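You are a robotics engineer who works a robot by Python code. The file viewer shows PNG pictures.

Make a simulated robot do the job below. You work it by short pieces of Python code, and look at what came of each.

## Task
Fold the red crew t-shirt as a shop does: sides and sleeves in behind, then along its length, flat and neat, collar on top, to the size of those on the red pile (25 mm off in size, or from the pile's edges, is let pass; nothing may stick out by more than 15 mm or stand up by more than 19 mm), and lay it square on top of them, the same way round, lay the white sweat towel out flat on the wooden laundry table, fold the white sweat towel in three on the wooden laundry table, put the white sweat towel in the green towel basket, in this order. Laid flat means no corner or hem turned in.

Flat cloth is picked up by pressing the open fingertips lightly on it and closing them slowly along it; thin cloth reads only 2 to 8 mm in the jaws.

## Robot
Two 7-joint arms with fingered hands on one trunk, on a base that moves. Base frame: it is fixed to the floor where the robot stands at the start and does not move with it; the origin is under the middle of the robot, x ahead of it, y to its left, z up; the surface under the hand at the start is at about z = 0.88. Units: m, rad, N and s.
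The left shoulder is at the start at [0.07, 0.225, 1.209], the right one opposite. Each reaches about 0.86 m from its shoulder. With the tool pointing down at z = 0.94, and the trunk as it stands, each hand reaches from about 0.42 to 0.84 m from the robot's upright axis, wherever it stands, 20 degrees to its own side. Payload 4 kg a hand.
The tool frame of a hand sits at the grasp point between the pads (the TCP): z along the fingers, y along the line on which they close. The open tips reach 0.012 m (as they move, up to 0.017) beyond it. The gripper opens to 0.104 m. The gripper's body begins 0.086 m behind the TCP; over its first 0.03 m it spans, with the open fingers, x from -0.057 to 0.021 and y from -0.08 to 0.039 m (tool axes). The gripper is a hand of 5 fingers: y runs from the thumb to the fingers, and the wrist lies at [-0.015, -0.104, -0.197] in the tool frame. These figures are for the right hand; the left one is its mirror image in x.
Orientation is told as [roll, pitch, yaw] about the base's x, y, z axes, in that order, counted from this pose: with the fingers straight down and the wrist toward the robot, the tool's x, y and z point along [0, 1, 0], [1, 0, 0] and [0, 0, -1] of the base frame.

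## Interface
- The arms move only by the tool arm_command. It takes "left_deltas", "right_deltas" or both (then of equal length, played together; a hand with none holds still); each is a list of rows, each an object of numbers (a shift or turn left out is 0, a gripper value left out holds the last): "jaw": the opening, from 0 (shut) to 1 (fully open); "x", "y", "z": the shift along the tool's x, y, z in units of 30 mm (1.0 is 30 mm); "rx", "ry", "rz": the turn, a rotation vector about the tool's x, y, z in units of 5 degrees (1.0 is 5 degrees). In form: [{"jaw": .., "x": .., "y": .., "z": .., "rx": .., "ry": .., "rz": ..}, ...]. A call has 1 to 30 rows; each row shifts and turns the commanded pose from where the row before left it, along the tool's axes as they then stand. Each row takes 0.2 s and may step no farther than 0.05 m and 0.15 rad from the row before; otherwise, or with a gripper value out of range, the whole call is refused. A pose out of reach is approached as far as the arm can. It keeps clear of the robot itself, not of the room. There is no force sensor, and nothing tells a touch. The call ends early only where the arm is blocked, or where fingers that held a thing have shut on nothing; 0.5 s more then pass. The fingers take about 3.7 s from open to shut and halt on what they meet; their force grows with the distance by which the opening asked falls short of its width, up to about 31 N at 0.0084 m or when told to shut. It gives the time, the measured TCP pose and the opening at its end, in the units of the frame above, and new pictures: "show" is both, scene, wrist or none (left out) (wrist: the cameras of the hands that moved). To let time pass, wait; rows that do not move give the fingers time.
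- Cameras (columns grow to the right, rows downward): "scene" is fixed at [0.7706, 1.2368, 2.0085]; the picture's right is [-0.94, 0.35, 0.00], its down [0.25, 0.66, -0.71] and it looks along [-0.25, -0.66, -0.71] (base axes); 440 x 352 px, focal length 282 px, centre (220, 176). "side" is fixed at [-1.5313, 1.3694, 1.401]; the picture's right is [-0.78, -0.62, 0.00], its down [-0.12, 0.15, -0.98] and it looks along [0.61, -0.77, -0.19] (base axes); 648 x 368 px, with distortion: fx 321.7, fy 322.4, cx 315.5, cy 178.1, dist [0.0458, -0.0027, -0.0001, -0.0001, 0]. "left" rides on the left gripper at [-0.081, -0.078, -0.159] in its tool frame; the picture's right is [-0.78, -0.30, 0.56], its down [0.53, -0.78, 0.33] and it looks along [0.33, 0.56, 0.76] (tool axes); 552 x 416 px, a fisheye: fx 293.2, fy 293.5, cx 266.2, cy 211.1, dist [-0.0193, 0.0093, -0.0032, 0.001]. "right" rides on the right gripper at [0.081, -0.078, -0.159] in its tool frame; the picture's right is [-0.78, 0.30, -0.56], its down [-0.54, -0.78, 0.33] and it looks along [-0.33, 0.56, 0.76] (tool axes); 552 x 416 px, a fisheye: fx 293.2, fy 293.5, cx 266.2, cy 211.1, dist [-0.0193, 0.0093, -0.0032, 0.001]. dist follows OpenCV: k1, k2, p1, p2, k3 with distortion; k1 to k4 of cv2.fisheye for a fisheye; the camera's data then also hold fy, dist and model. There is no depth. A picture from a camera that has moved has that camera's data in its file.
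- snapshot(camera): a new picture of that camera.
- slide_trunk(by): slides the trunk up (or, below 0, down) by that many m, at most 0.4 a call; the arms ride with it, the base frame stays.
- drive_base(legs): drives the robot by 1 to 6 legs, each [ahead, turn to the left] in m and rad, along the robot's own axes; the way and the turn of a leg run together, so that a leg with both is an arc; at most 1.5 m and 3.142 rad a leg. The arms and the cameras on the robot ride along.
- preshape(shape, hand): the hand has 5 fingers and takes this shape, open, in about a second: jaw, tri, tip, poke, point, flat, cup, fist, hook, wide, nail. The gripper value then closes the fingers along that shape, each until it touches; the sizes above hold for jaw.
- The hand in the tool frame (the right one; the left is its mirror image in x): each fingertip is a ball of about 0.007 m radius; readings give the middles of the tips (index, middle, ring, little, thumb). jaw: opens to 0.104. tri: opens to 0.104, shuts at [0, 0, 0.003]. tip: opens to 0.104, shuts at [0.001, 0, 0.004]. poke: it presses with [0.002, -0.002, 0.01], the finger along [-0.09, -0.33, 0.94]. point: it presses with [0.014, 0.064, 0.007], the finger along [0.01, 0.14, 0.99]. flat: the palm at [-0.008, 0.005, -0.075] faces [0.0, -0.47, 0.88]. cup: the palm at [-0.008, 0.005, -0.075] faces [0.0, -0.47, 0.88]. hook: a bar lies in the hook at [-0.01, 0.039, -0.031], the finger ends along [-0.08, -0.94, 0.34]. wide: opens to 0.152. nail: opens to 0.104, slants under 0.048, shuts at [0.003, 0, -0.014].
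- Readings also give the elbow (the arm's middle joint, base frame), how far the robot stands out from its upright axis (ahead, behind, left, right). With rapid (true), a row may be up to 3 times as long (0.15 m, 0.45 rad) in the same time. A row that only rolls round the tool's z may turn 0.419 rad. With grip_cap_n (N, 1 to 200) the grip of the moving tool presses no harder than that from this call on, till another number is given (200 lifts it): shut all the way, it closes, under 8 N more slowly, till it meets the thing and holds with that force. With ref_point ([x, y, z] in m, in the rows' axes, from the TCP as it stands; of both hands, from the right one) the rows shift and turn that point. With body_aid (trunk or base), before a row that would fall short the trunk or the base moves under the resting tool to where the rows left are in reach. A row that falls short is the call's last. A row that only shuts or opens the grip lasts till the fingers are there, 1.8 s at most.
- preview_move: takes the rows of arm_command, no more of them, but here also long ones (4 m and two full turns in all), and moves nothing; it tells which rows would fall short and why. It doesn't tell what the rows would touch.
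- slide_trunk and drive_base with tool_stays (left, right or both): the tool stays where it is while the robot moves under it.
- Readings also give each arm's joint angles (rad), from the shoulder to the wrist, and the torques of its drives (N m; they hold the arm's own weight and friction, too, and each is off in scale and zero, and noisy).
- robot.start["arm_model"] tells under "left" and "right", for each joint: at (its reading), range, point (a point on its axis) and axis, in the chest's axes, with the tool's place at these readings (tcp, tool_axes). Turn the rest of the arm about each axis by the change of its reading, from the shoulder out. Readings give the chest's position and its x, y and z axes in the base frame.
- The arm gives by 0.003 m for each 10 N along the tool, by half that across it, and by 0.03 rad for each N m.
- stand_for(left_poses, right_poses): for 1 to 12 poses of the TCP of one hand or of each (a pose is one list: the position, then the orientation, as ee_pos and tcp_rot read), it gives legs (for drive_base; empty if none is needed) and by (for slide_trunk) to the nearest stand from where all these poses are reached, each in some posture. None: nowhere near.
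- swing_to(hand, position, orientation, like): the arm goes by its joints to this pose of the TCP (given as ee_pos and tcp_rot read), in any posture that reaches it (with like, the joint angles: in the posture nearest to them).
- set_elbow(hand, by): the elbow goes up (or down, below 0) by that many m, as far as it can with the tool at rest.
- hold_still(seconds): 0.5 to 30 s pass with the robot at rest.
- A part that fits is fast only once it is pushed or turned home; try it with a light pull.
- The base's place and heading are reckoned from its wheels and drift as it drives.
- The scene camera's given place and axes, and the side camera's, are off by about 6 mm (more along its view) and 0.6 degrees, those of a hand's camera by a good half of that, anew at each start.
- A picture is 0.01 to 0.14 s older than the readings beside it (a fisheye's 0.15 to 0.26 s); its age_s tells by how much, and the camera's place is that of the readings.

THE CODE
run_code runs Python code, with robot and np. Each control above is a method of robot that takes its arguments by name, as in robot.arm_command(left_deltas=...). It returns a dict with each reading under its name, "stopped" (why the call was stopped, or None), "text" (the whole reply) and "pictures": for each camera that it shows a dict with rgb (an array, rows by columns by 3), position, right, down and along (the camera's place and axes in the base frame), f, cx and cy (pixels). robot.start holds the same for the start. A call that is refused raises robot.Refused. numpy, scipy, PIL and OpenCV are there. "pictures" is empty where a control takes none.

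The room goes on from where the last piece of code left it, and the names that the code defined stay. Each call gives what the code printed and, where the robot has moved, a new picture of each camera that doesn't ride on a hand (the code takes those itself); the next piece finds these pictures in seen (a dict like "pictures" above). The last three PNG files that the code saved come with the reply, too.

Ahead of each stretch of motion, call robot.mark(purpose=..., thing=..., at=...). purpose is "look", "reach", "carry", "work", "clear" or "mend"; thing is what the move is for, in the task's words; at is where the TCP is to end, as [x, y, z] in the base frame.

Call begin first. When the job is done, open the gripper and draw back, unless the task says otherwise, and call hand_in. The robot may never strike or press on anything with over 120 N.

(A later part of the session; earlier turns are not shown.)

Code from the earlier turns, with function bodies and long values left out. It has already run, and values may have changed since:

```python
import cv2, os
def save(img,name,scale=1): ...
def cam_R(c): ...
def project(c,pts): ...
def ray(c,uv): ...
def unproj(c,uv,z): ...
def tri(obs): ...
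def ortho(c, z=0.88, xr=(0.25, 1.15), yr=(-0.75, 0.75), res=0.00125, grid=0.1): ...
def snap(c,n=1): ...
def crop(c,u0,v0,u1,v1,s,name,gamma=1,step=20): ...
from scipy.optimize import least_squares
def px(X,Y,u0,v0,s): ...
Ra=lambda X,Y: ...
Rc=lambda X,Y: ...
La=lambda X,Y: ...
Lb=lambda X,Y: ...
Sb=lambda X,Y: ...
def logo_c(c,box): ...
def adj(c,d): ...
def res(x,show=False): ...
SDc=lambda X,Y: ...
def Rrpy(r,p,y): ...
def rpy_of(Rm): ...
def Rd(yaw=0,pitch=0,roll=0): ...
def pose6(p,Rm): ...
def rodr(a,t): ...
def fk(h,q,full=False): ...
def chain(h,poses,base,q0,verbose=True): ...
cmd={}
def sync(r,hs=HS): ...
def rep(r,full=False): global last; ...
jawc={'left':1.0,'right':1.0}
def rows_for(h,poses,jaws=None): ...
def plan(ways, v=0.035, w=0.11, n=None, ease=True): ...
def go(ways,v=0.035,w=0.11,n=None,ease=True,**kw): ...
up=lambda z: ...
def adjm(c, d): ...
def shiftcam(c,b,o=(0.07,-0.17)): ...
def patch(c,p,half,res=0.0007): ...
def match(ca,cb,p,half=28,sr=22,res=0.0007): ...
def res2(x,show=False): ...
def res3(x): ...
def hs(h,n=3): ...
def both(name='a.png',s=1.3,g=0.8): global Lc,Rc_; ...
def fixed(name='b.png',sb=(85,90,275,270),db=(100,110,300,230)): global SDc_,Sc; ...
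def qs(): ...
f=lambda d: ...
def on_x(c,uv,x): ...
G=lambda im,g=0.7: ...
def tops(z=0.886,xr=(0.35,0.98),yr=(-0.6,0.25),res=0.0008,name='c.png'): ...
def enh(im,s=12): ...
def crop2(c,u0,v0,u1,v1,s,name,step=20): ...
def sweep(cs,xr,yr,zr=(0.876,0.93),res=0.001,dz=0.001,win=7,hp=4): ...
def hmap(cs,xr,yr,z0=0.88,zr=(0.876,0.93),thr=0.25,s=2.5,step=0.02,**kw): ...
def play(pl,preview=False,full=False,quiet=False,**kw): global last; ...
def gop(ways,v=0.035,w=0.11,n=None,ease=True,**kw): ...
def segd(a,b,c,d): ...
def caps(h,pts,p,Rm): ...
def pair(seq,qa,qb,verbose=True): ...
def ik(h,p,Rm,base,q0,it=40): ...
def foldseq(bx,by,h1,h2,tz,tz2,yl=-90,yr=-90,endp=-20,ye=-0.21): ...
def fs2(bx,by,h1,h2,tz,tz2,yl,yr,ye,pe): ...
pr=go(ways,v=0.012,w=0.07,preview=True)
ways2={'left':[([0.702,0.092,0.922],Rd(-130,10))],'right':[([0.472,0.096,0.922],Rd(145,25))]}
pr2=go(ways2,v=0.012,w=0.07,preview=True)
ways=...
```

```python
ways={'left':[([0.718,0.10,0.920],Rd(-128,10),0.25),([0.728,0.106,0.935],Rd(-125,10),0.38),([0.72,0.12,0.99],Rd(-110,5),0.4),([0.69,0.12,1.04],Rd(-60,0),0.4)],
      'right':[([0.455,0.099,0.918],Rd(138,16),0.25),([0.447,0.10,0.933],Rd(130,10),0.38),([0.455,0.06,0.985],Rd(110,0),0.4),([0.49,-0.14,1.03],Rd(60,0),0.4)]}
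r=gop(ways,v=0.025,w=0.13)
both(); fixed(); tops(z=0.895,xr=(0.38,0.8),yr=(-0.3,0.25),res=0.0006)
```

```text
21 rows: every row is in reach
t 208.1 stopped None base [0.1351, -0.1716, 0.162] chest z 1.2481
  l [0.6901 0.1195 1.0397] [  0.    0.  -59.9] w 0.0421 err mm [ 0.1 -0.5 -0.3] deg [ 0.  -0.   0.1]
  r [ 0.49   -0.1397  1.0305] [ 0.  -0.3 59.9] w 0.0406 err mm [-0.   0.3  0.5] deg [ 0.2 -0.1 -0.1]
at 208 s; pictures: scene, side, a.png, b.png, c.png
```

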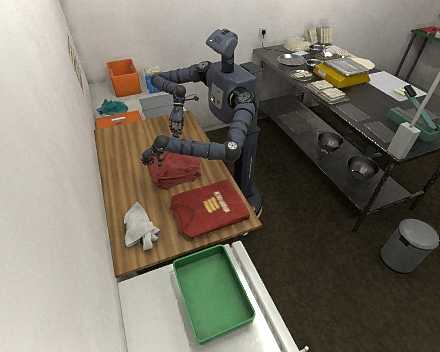

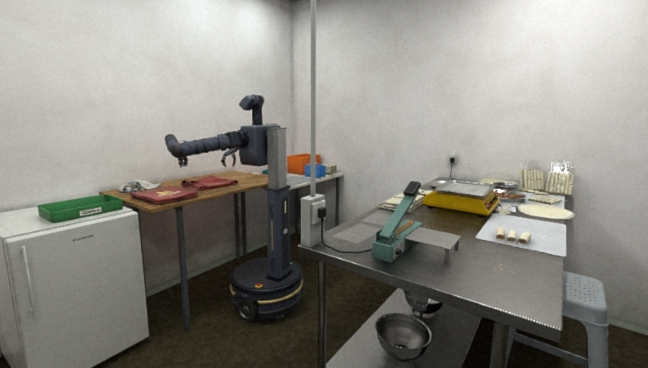

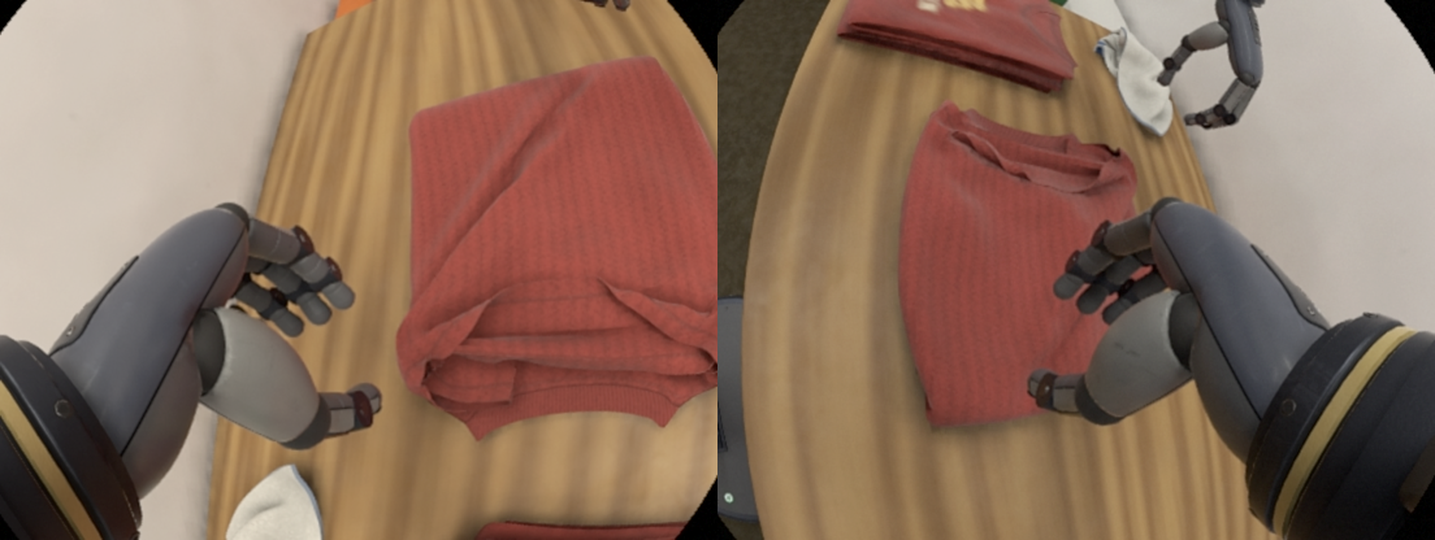

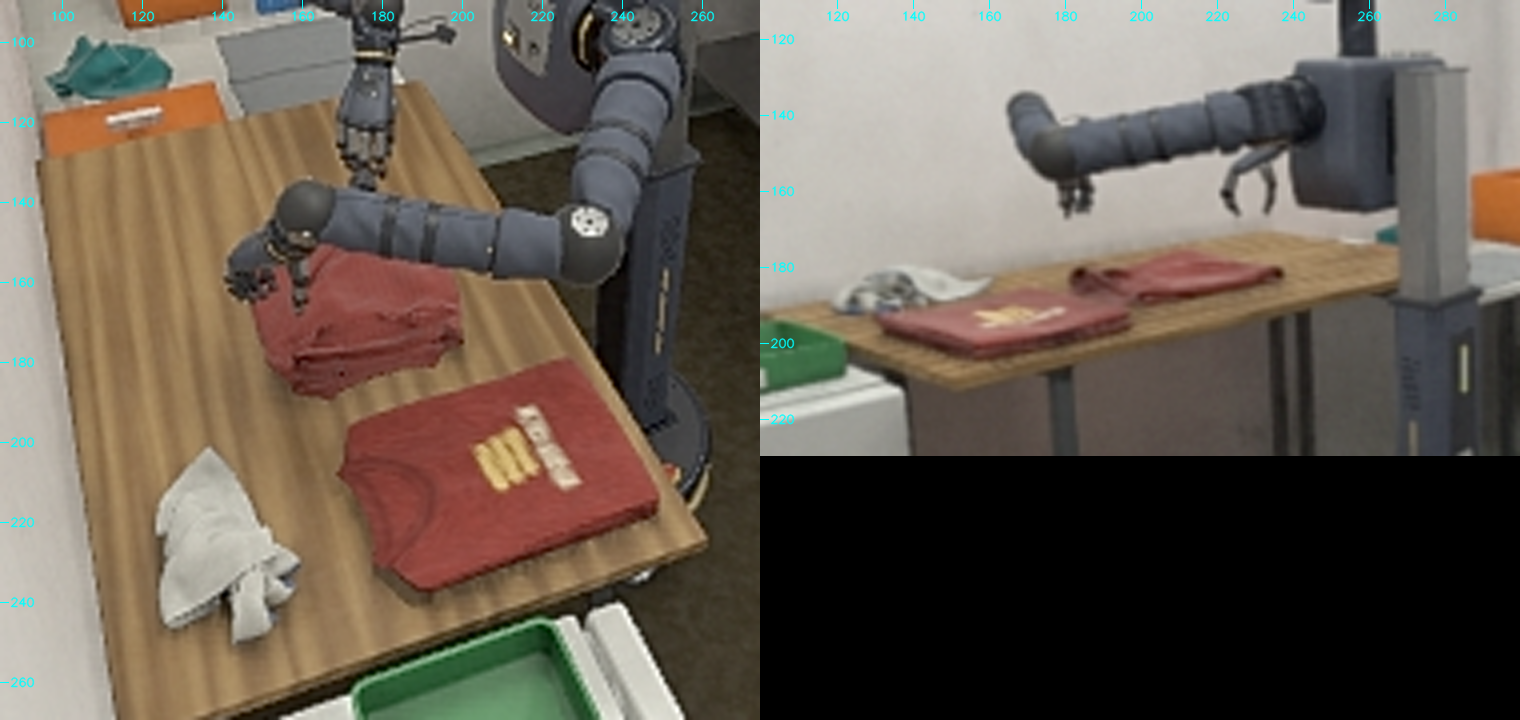

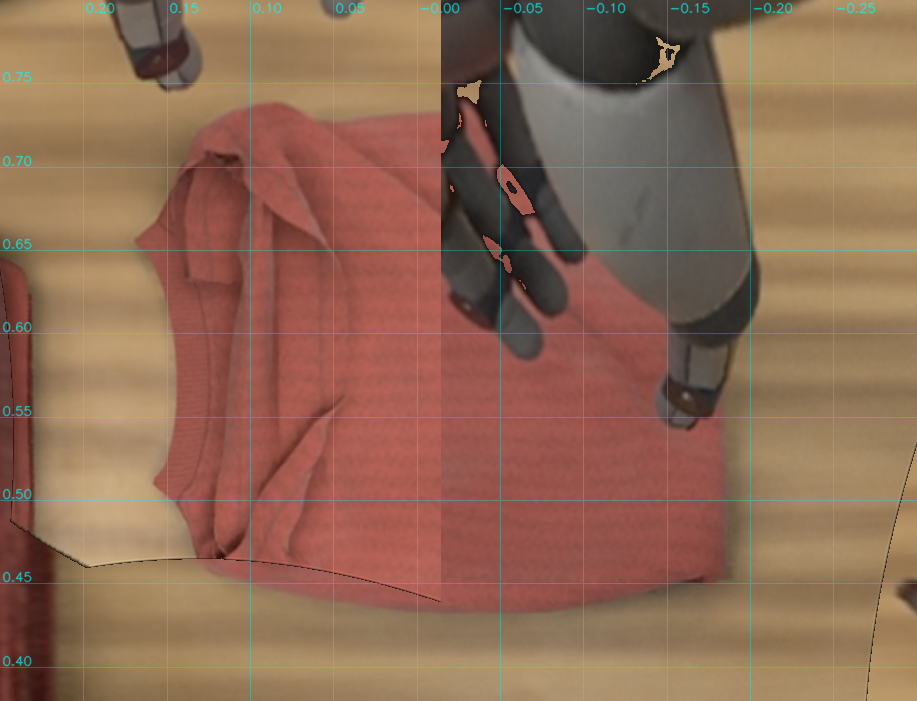

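```python
La_=hs('left',8); crop2(La_,280,180,552,370,4.5,'a.png')
robot.mark(purpose='work',thing='red crew t-shirt',at=[0.62,0.02,0.96])
r=gop({'left':[([0.665,0.03,1.02],Rd(-60,0),0.4)]},v=0.03)
Lc=hs('left',8)
def refine(c1,c2,xr,yr,z=0.880,maskfn=None):
    # adjust c2 so that the wood matches c1 on the table plane
    res=0.002; xs=np.arange(xr[1],xr[0],-res); ys=np.arange(yr[1],yr[0],-res); X,Y=np.meshgrid(xs,ys,indexing='ij'); Pw=np.stack([X,Y,np.full_like(X,z)],-1)
    def smp(c):
        uv=project(c,Pw).astype(np.float32); im=cv2.remap(c['rgb'].astype(np.float32),uv[...,0],uv[...,1],cv2.INTER_LINEAR)
        wood=(im[...,1]>0.62*im[...,0])&(im[...,1]<0.86*im[...,0])&(im[...,2]<0.62*im[...,0])&(im[...,0]>70)
        return np.log(im.sum(-1)+10),wood
    a,wa=smp(c1); b,wb=smp(c2); m=cv2.erode((wa&wb).astype(np.uint8),np.ones((9,9)))>0
    hp=lambda g:cv2.GaussianBlur(g,(0,0),1)-cv2.GaussianBlur(g,(0,0),3)
    A=hp(a)
    def f(d): return np.r_[(hp(smp(adj(c2,np.r_[d[:3]*1e-3,d[3:]*1e-3]))[0])-A)[m]/0.01/np.sqrt(10),d[:3]/1.0,d[3:]/5.0]
    s=least_squares(f,np.zeros(6)+0.01,diff_step=None,jac=lambda d:np.array([(f(d+e*0.3)-f(d-e*0.3))/0.6 for e in np.eye(6)]).T,max_nfev=12,loss='soft_l1')
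    print('refine',m.sum(),s.x.round(1)); return adj(c2,s.x*1e-3)
Lr=refine(La_,Lc,(0.32,0.95),(-0.5,0.22))
save(hmap([La_,Lr],(0.42,0.78),(-0.22,0.20),zr=(0.874,0.935),s=2.6),'c.png')
```

```text
6 rows: every row is in reach
t 209.7 stopped None base [0.1351, -0.1716, 0.162] chest z 1.2487
  l [0.6648 0.0292 1.0194] [  0.   0. -60.] w 0.0421 err mm [-0.2 -0.8 -0.6] deg [ 0. -0.  0.]
  r [ 0.4902 -0.1392  1.0302] [ 0.  -0.2 60. ] w 0.0406 err mm [0.2 0.8 0.2] deg [ 0.2 -0.1 -0. ]
refine 33893 [1.6 0.5 2.4 1.9 3.9 4.4]
at 210 s; pictures: scene, side, a.png, c.png
```

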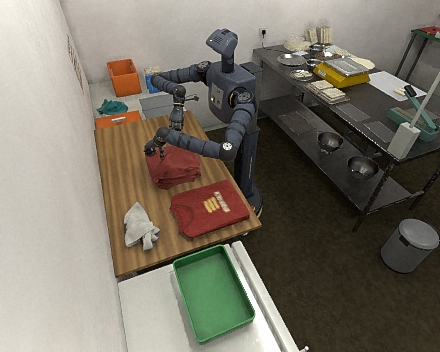

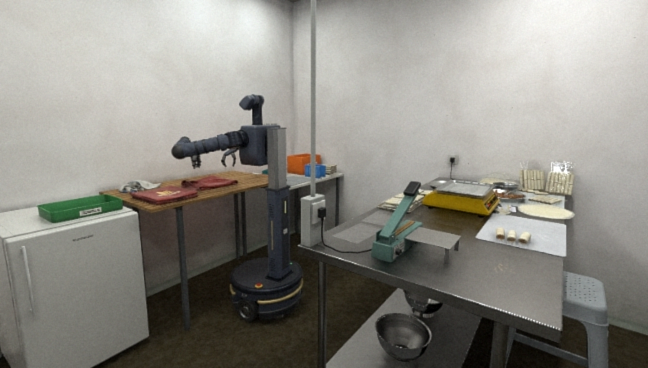

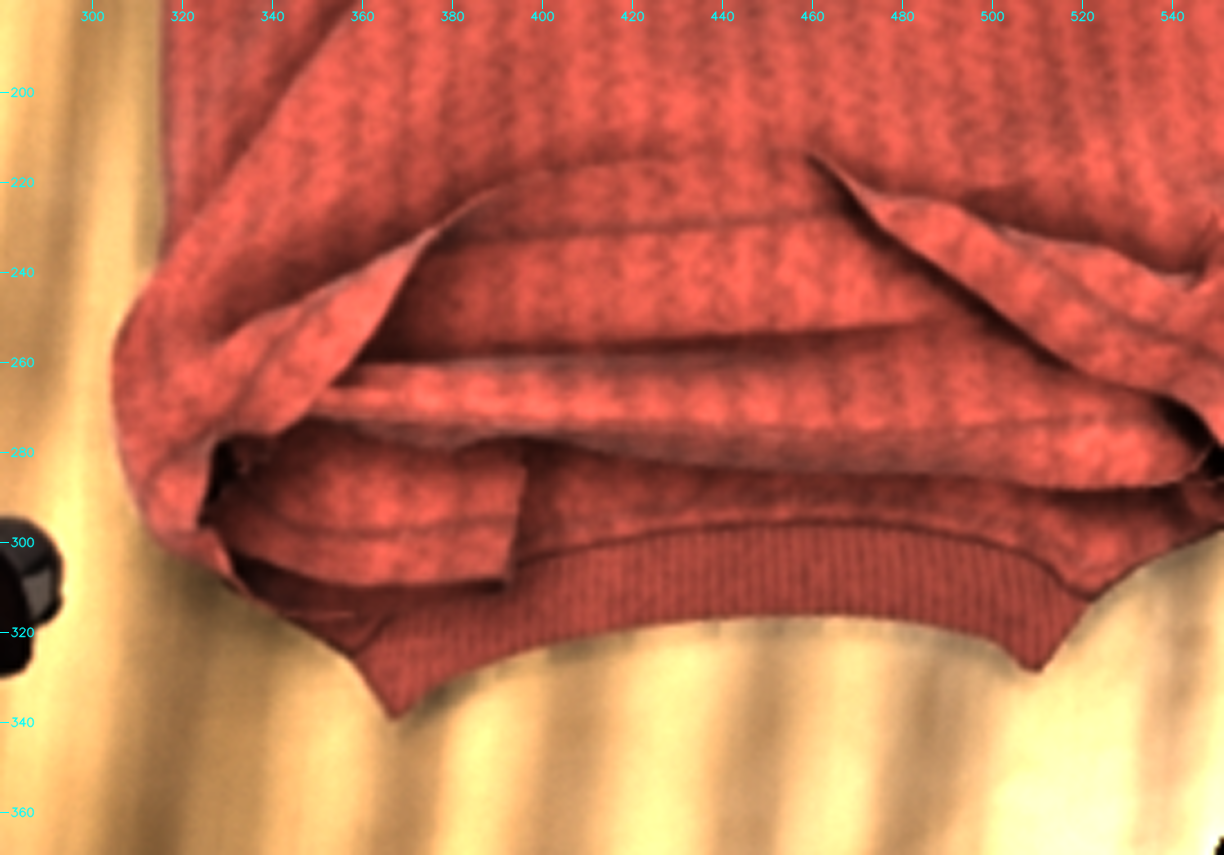

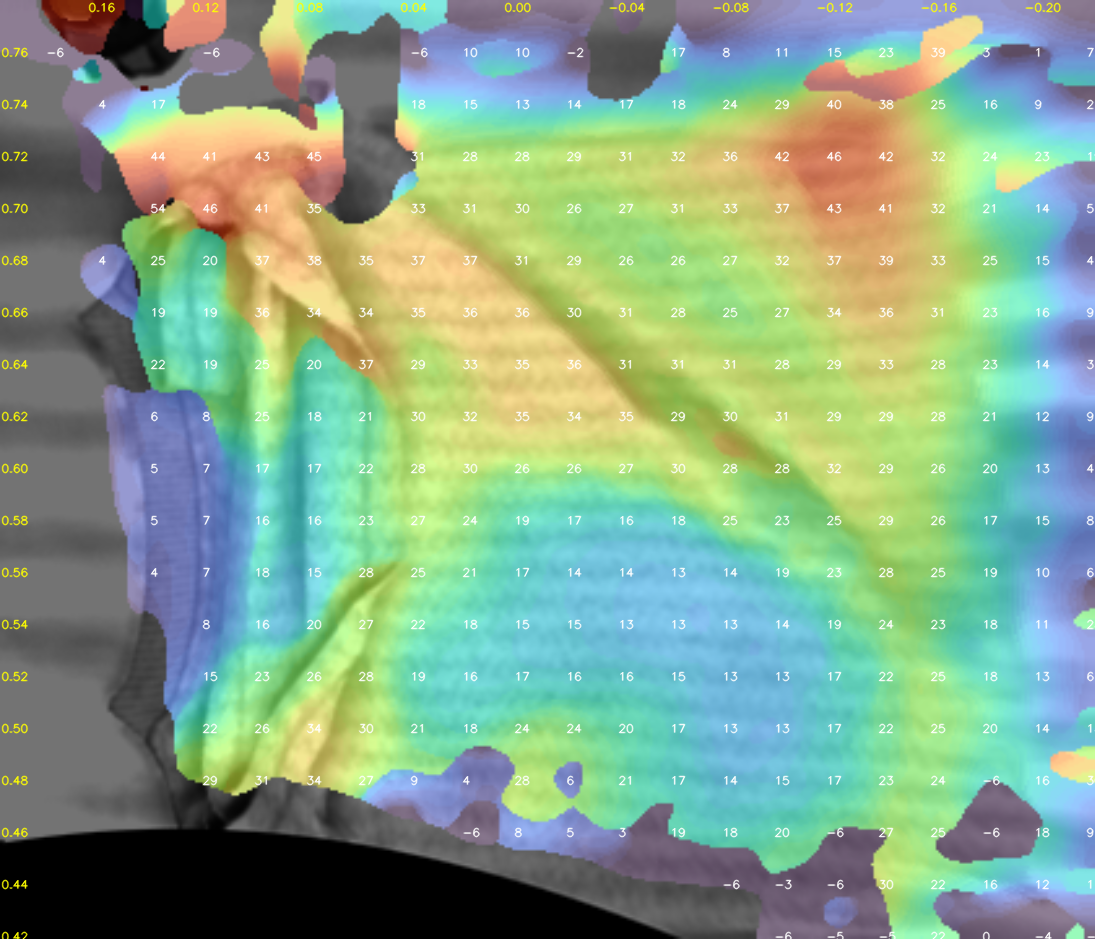

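```python
import inspect
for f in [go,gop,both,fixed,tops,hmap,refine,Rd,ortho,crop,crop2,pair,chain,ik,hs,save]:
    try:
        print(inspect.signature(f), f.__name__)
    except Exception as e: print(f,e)
both(); fixed(); tops(0.895,(0.3,1.0),(-0.35,0.6),0.0012)
print(cmd, jawc)
```

```text
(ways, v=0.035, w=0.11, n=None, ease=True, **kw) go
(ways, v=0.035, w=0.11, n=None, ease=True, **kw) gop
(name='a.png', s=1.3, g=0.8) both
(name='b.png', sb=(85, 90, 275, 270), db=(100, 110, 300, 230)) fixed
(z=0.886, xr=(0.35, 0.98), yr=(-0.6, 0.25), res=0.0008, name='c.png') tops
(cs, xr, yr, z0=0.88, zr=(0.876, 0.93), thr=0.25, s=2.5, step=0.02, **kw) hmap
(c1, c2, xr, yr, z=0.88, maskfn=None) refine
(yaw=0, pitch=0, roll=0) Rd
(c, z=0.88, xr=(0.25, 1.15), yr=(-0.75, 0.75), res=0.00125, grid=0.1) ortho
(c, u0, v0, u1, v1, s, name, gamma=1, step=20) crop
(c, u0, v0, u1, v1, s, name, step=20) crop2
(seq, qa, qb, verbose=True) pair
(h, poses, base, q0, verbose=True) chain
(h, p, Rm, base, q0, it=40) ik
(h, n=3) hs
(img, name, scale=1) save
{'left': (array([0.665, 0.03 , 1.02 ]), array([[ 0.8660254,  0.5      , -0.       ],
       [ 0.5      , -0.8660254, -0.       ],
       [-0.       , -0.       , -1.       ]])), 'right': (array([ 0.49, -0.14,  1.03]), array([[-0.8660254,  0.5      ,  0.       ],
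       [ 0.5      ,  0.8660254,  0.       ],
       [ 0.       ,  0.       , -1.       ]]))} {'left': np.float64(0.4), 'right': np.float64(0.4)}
at 210 s; pictures: a.png, b.png, c.png
```

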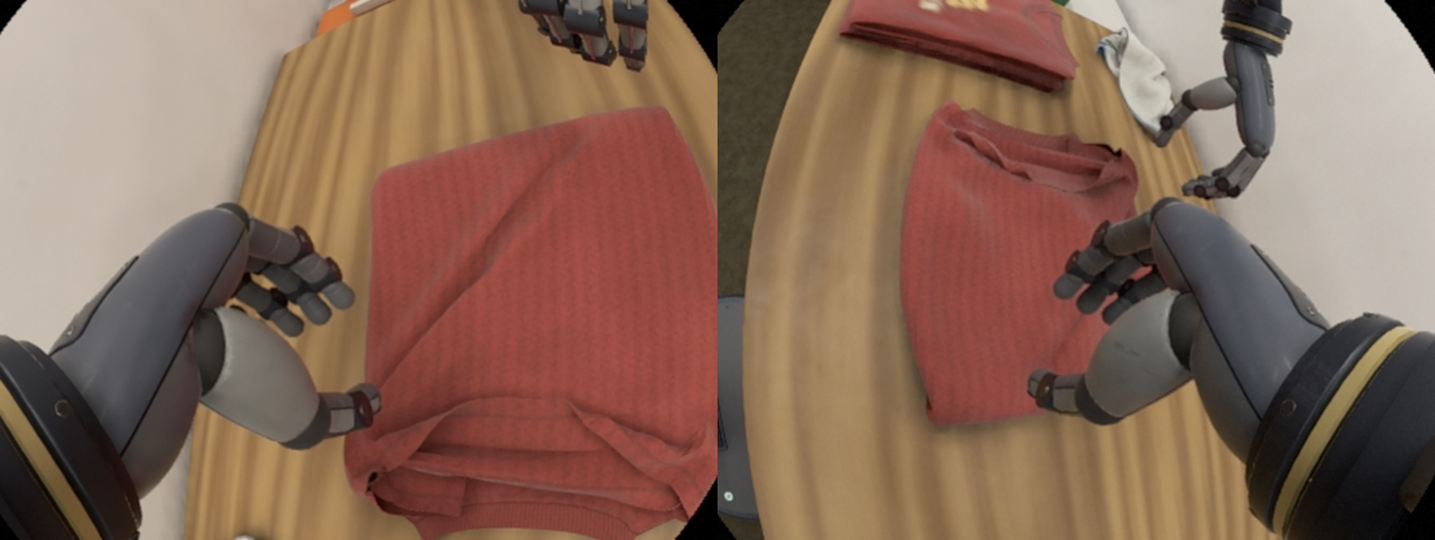

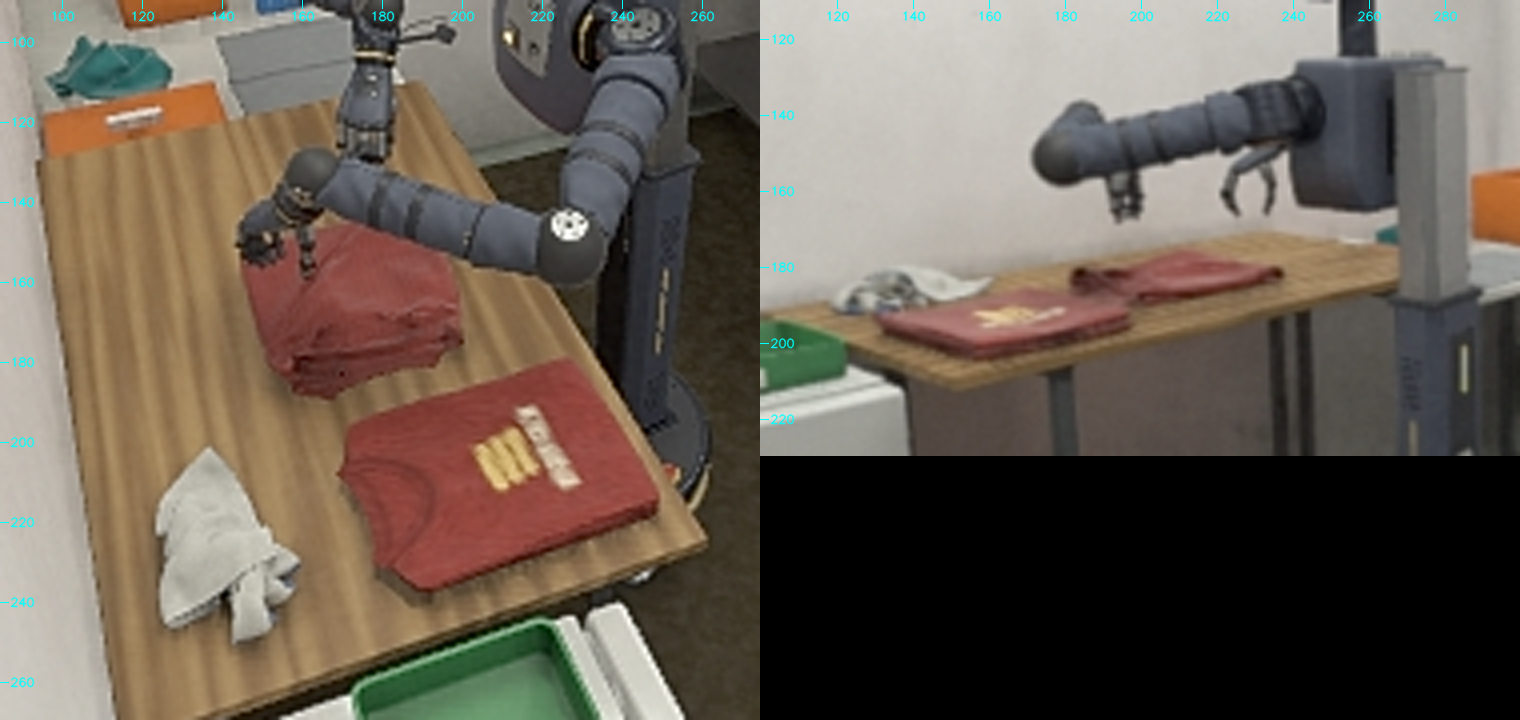

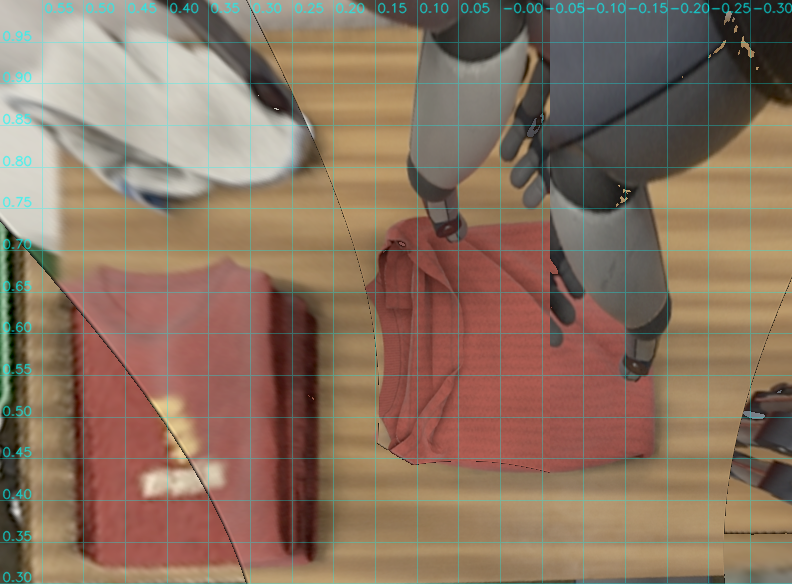

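```python
Lc=hs('left',6); Rc_=hs('right',6)
crop2(Lc,240,240,552,416,4.5,'a.png')
crop2(Rc_,130,60,350,200,6,'b.png')
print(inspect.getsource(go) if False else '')
H=hmap([Lc,Rc_],(0.42,0.76),(-0.2,0.18))
```

```text
at 210 s; pictures: a.png, b.png
```

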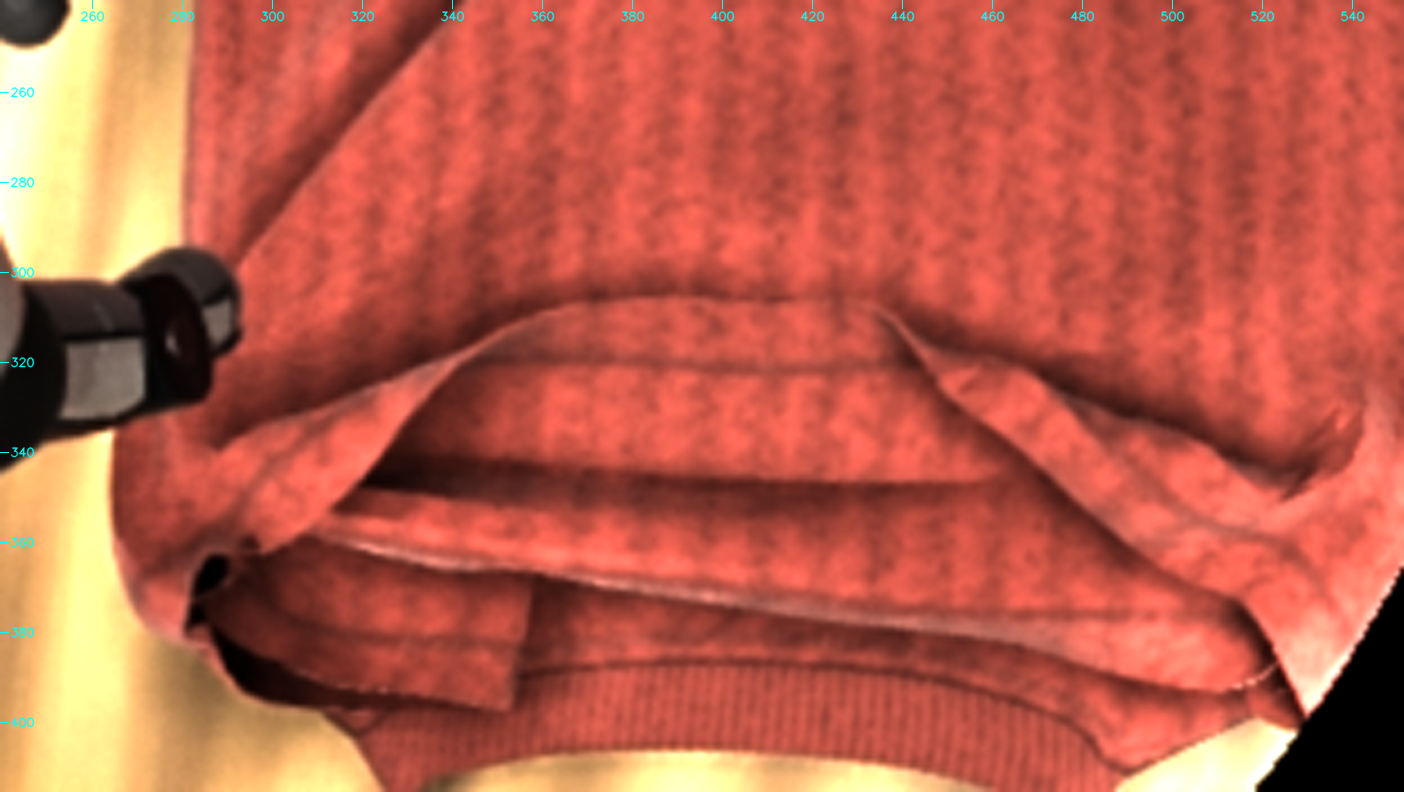

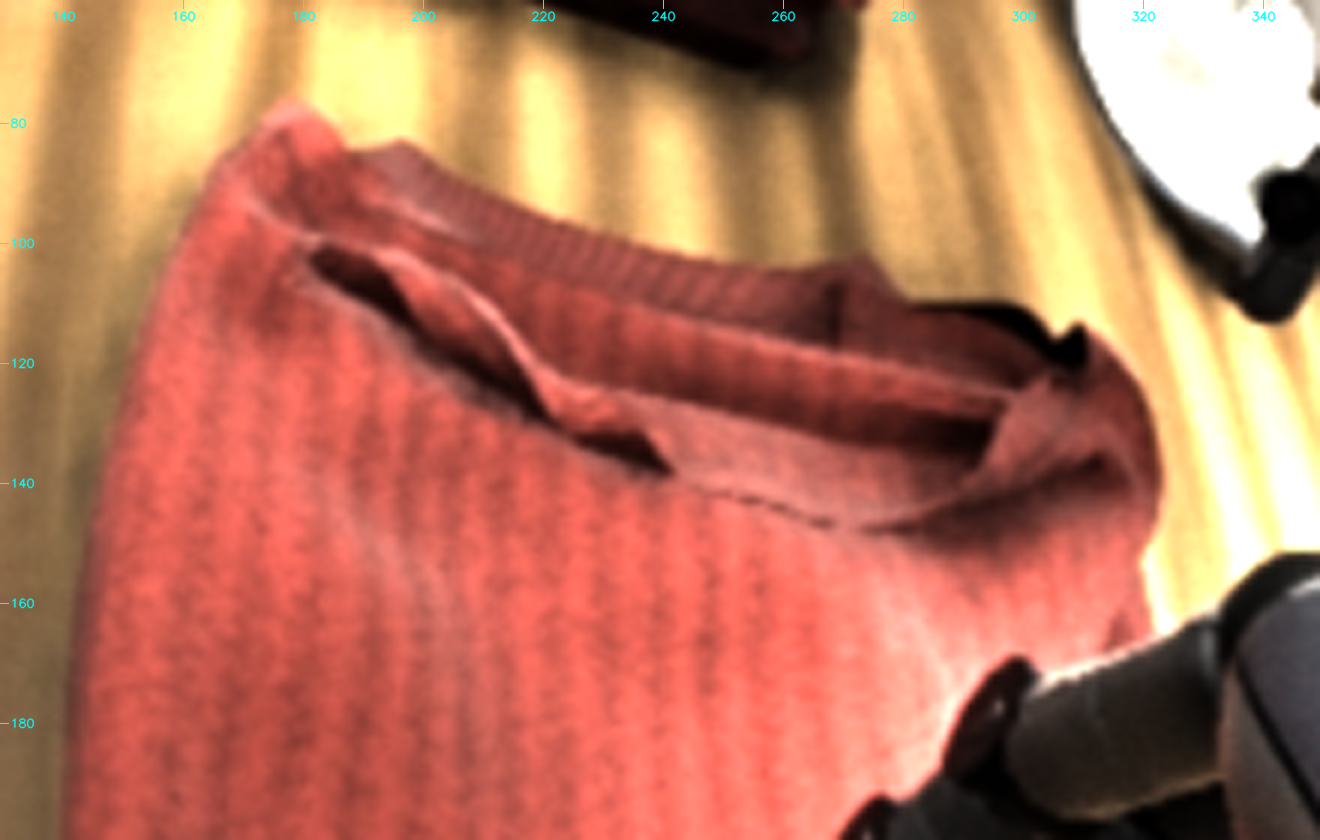

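```python
Rr=refine(Lc,Rc_,(0.36,0.95),(-0.4,0.2))
H=hmap([Lc,Rr],(0.42,0.76),(-0.2,0.18),zr=(0.876,0.935))
save(H,'a.png')
```

```text
refine 17199 [-4.2 -2.5  0.4  0.7 -3.4  4.8]
at 210 s; pictures: a.png
```

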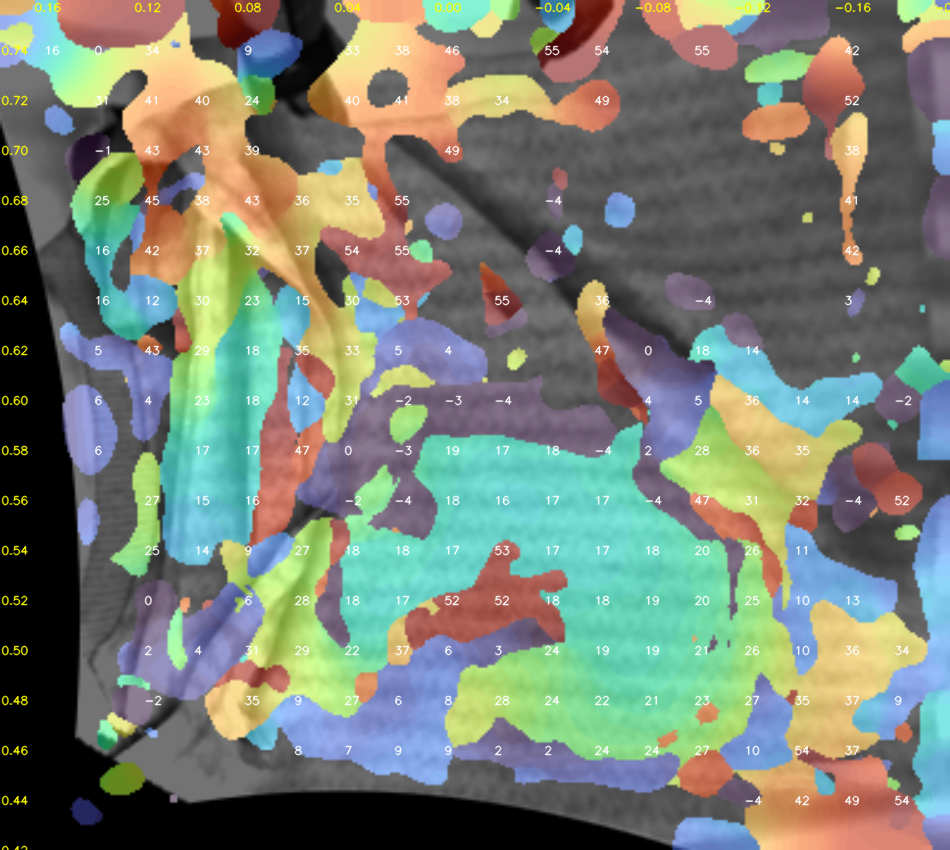

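```python
def tipT(h,j): return np.array([0.0113 if h=='left' else -0.0113, 0.007+0.052*j, 0.0045])
def TP(h,x,y,hc,R,j):
    return (np.array([x,y,0.887+hc])-R@tipT(h,j),R,j)
R1_=Rd(-85,20,0); j=0.6
w=[TP('left',0.603,0.0,0.05,R1_,j),TP('left',0.603,0.012,0.014,R1_,j),TP('left',0.603,0.07,0.013,R1_,j),TP('left',0.603,0.125,0.012,R1_,j),TP('left',0.605,0.14,0.04,R1_,j),(np.array([0.66,0.10,1.02]),Rd(-80,5,0),0.6)]
print([np.round(a[0],3) for a in w])
robot.mark(purpose='work',thing='red crew t-shirt',at=[float(v) for v in w[3][0]])
r=go({'left':w[:2]},preview=True)
print(r['text'][:400] if isinstance(r,dict) else r)
```

```text
[array([0.589, 0.033, 0.954]), array([0.589, 0.045, 0.918]), array([0.589, 0.103, 0.917]), array([0.589, 0.158, 0.916]), array([0.591, 0.173, 0.944]), array([0.66, 0.1 , 1.02])]
9 rows: every row is in reach
every row is in reach
left fingertips at the last pose, as now bent (base frame): [[0.585, 0.019, 0.905], [0.602, 0.021, 0.905], [0.619, 0.021, 0.909], [0.634, 0.016, 0.919], [0.586, 0.072, 0.925]]
at 210 s; pictures: scene, side
```

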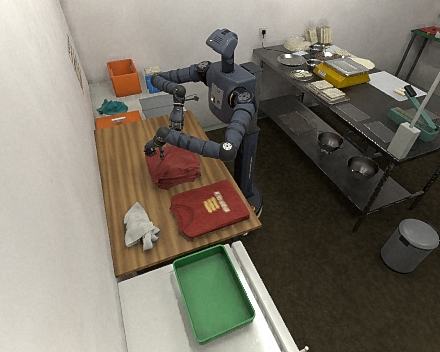

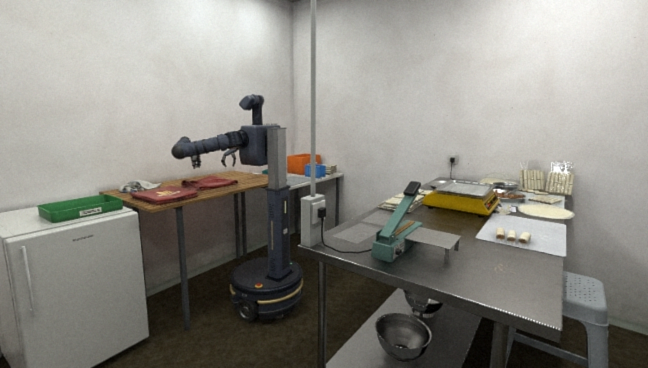

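```python
r=gop({'left':w[:2]})
r=gop({'left':w[2:4]},v=0.015)
both()
```

```text
9 rows: every row is in reach
t 211.9 stopped None base [0.1351, -0.1716, 0.162] chest z 1.2487
  l [0.5888 0.044  0.9182] [  0.  20. -85.] w 0.0605 err mm [ 0.1 -1.2 -0.1] deg [-0. -0. -0.]
  r [ 0.4902 -0.1394  1.0303] [ 0.  -0.3 60. ] w 0.0406 err mm [0.2 0.6 0.3] deg [ 0.2 -0.1 -0. ]
10 rows: every row is in reach
t 214.3 stopped None base [0.1351, -0.1716, 0.162] chest z 1.2494
  l [0.5892 0.1586 0.9162] [  0.1  19.9 -84.8] w 0.0608 err mm [ 0.5  0.4 -0.1] deg [-0.1 -0.1  0.2]
  r [ 0.4903 -0.1391  1.0302] [ 0.  -0.2 60. ] w 0.0406 err mm [0.3 0.9 0.2] deg [ 0.2 -0.1 -0. ]
at 215 s; pictures: scene, side, a.png
```

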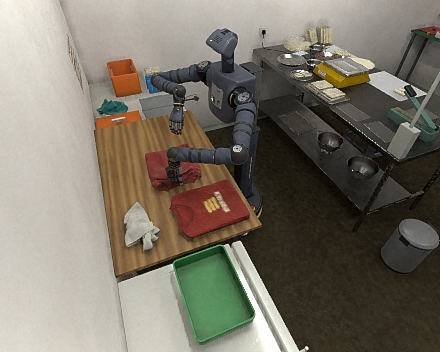

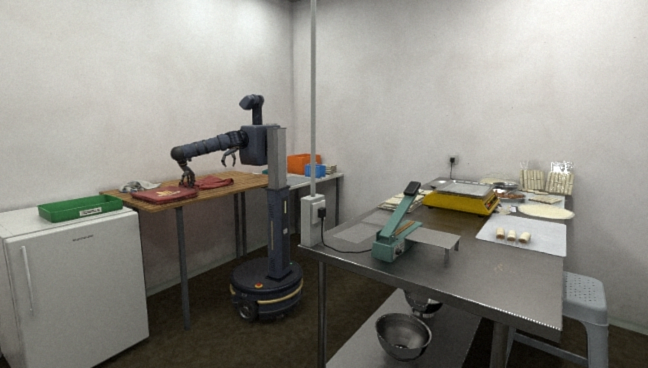

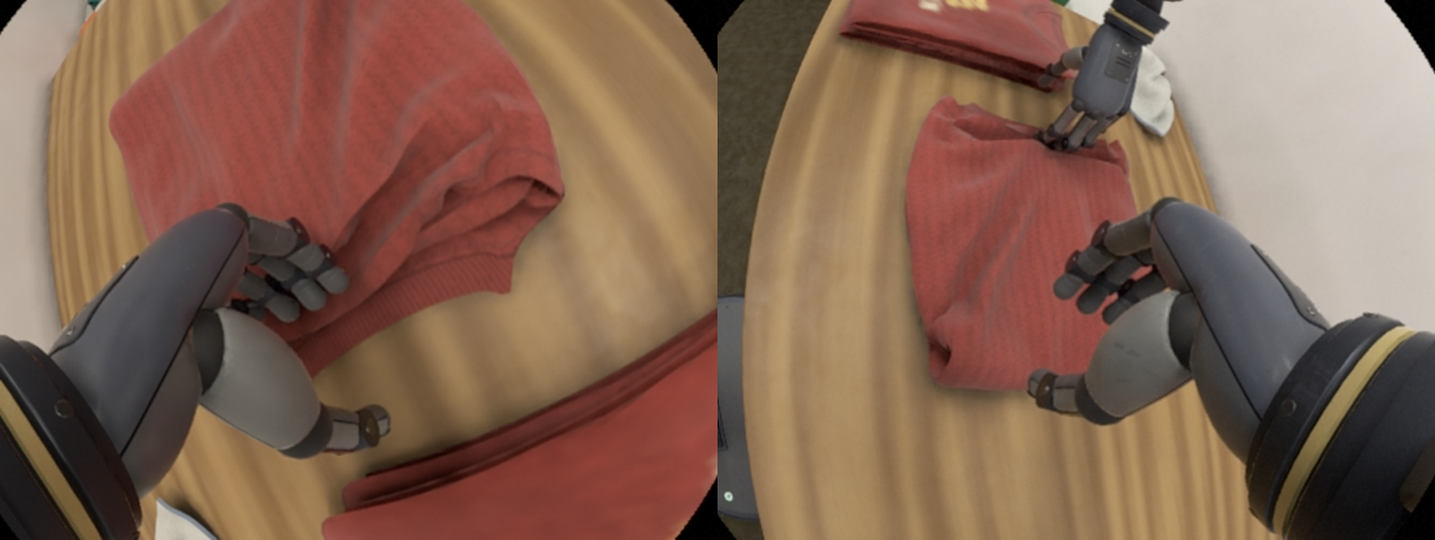

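```python
fixed(); tops(0.895,(0.35,0.85),(-0.3,0.3),0.0007)
crop2(Lc,170,40,450,300,4,'a.png')
```

```text
at 215 s; pictures: b.png, c.png, a.png
```

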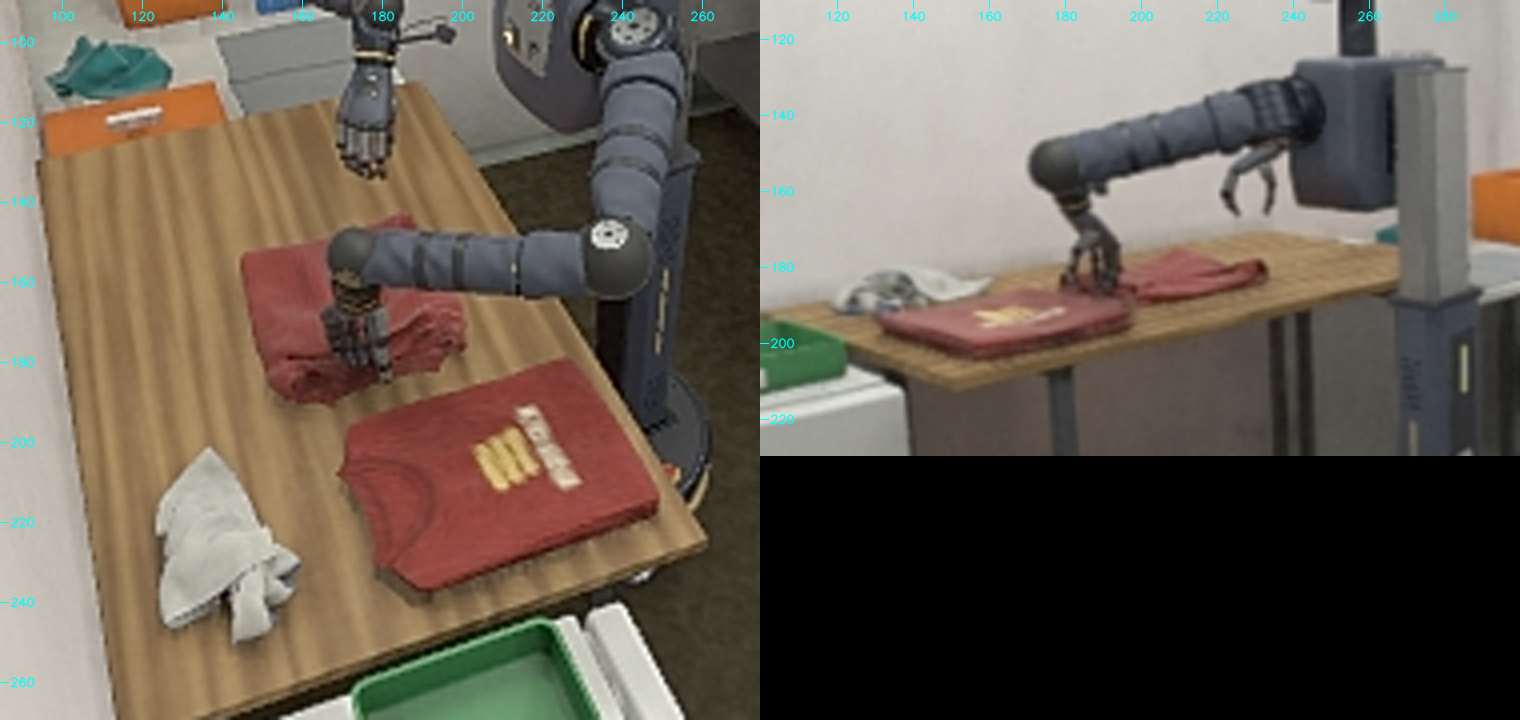

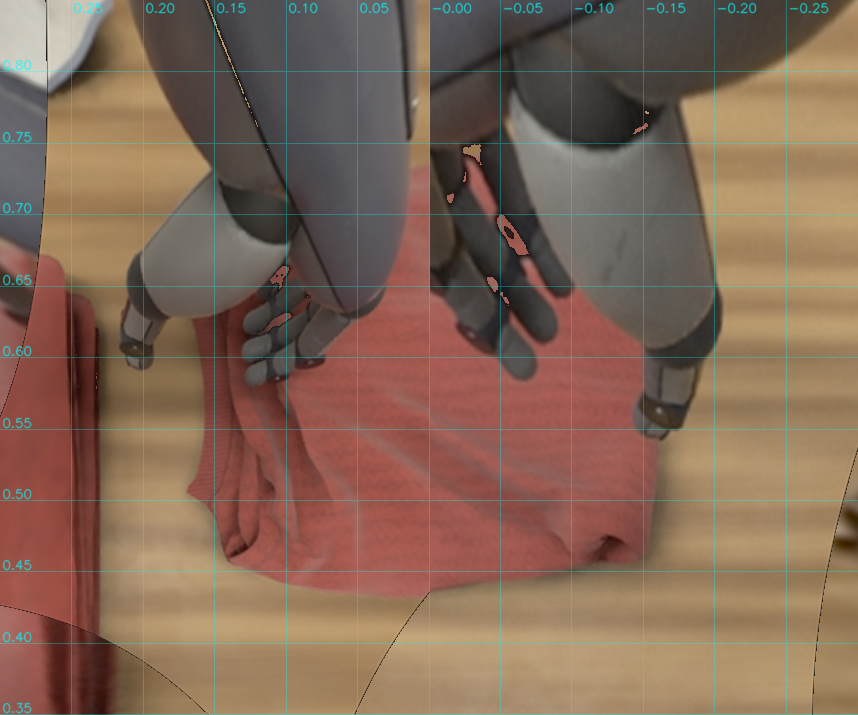

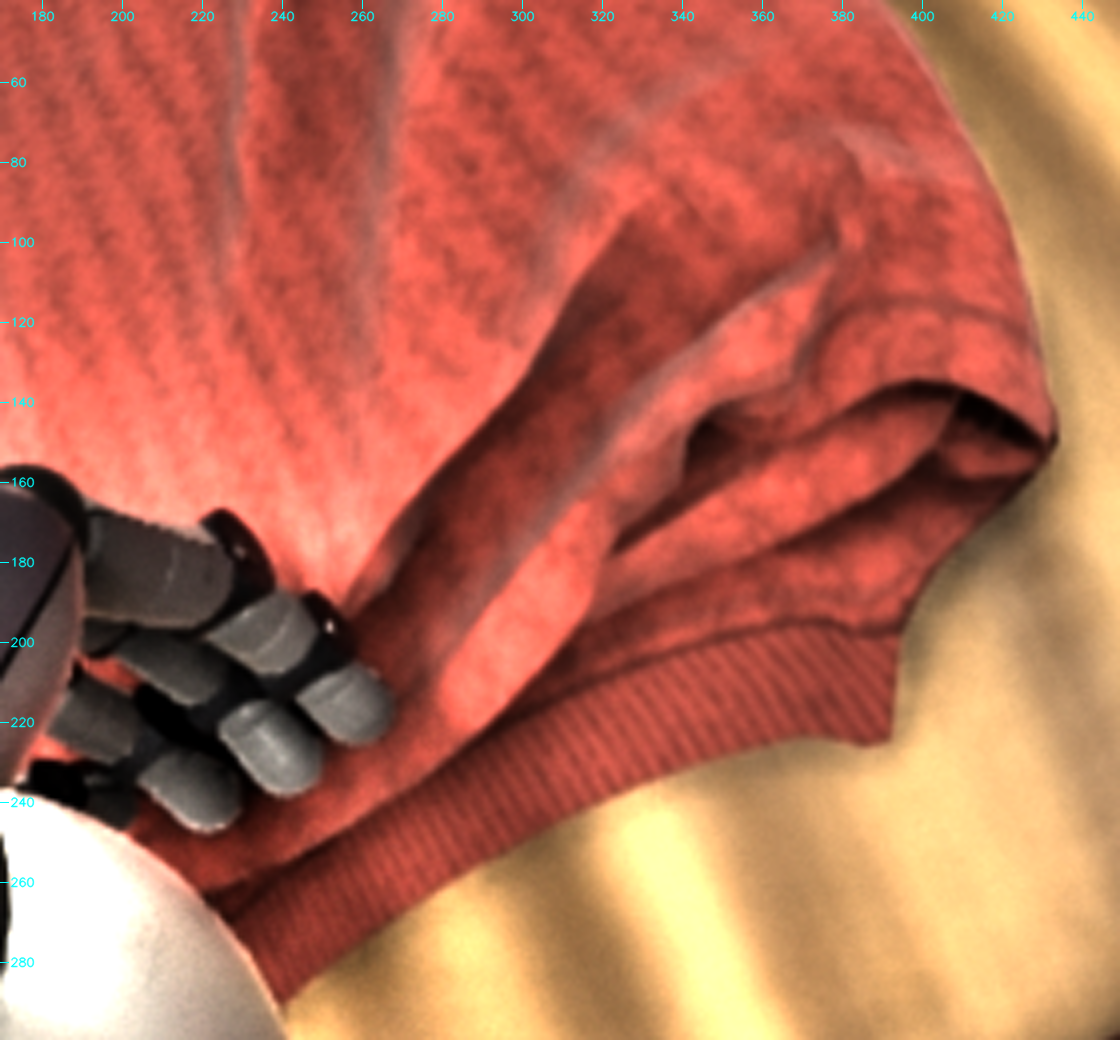

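```python
R2_=Rd(75,20,0)
wr=[TP('right',0.585,-0.095,0.07,R2_,0.6),TP('right',0.585,-0.095,0.016,R2_,0.6)]
robot.mark(purpose='mend',thing='red crew t-shirt',at=[float(v) for v in wr[1][0]])
r=gop({'right':wr})
both()
```

```text
8 rows: every row is in reach
t 217.0 stopped None base [0.1351, -0.1716, 0.162] chest z 1.2489
  l [0.5893 0.1582 0.9162] [  0.1  20.  -84.9] w 0.0608 err mm [ 0.6 -0.  -0.1] deg [ 0.  -0.1  0. ]
  r [ 0.5659 -0.1246  0.9207] [ 0.  20.1 75.2] w 0.0616 err mm [0.7 0.7 0.4] deg [-0.1  0.   0.2]
at 217 s; pictures: scene, side, a.png
```

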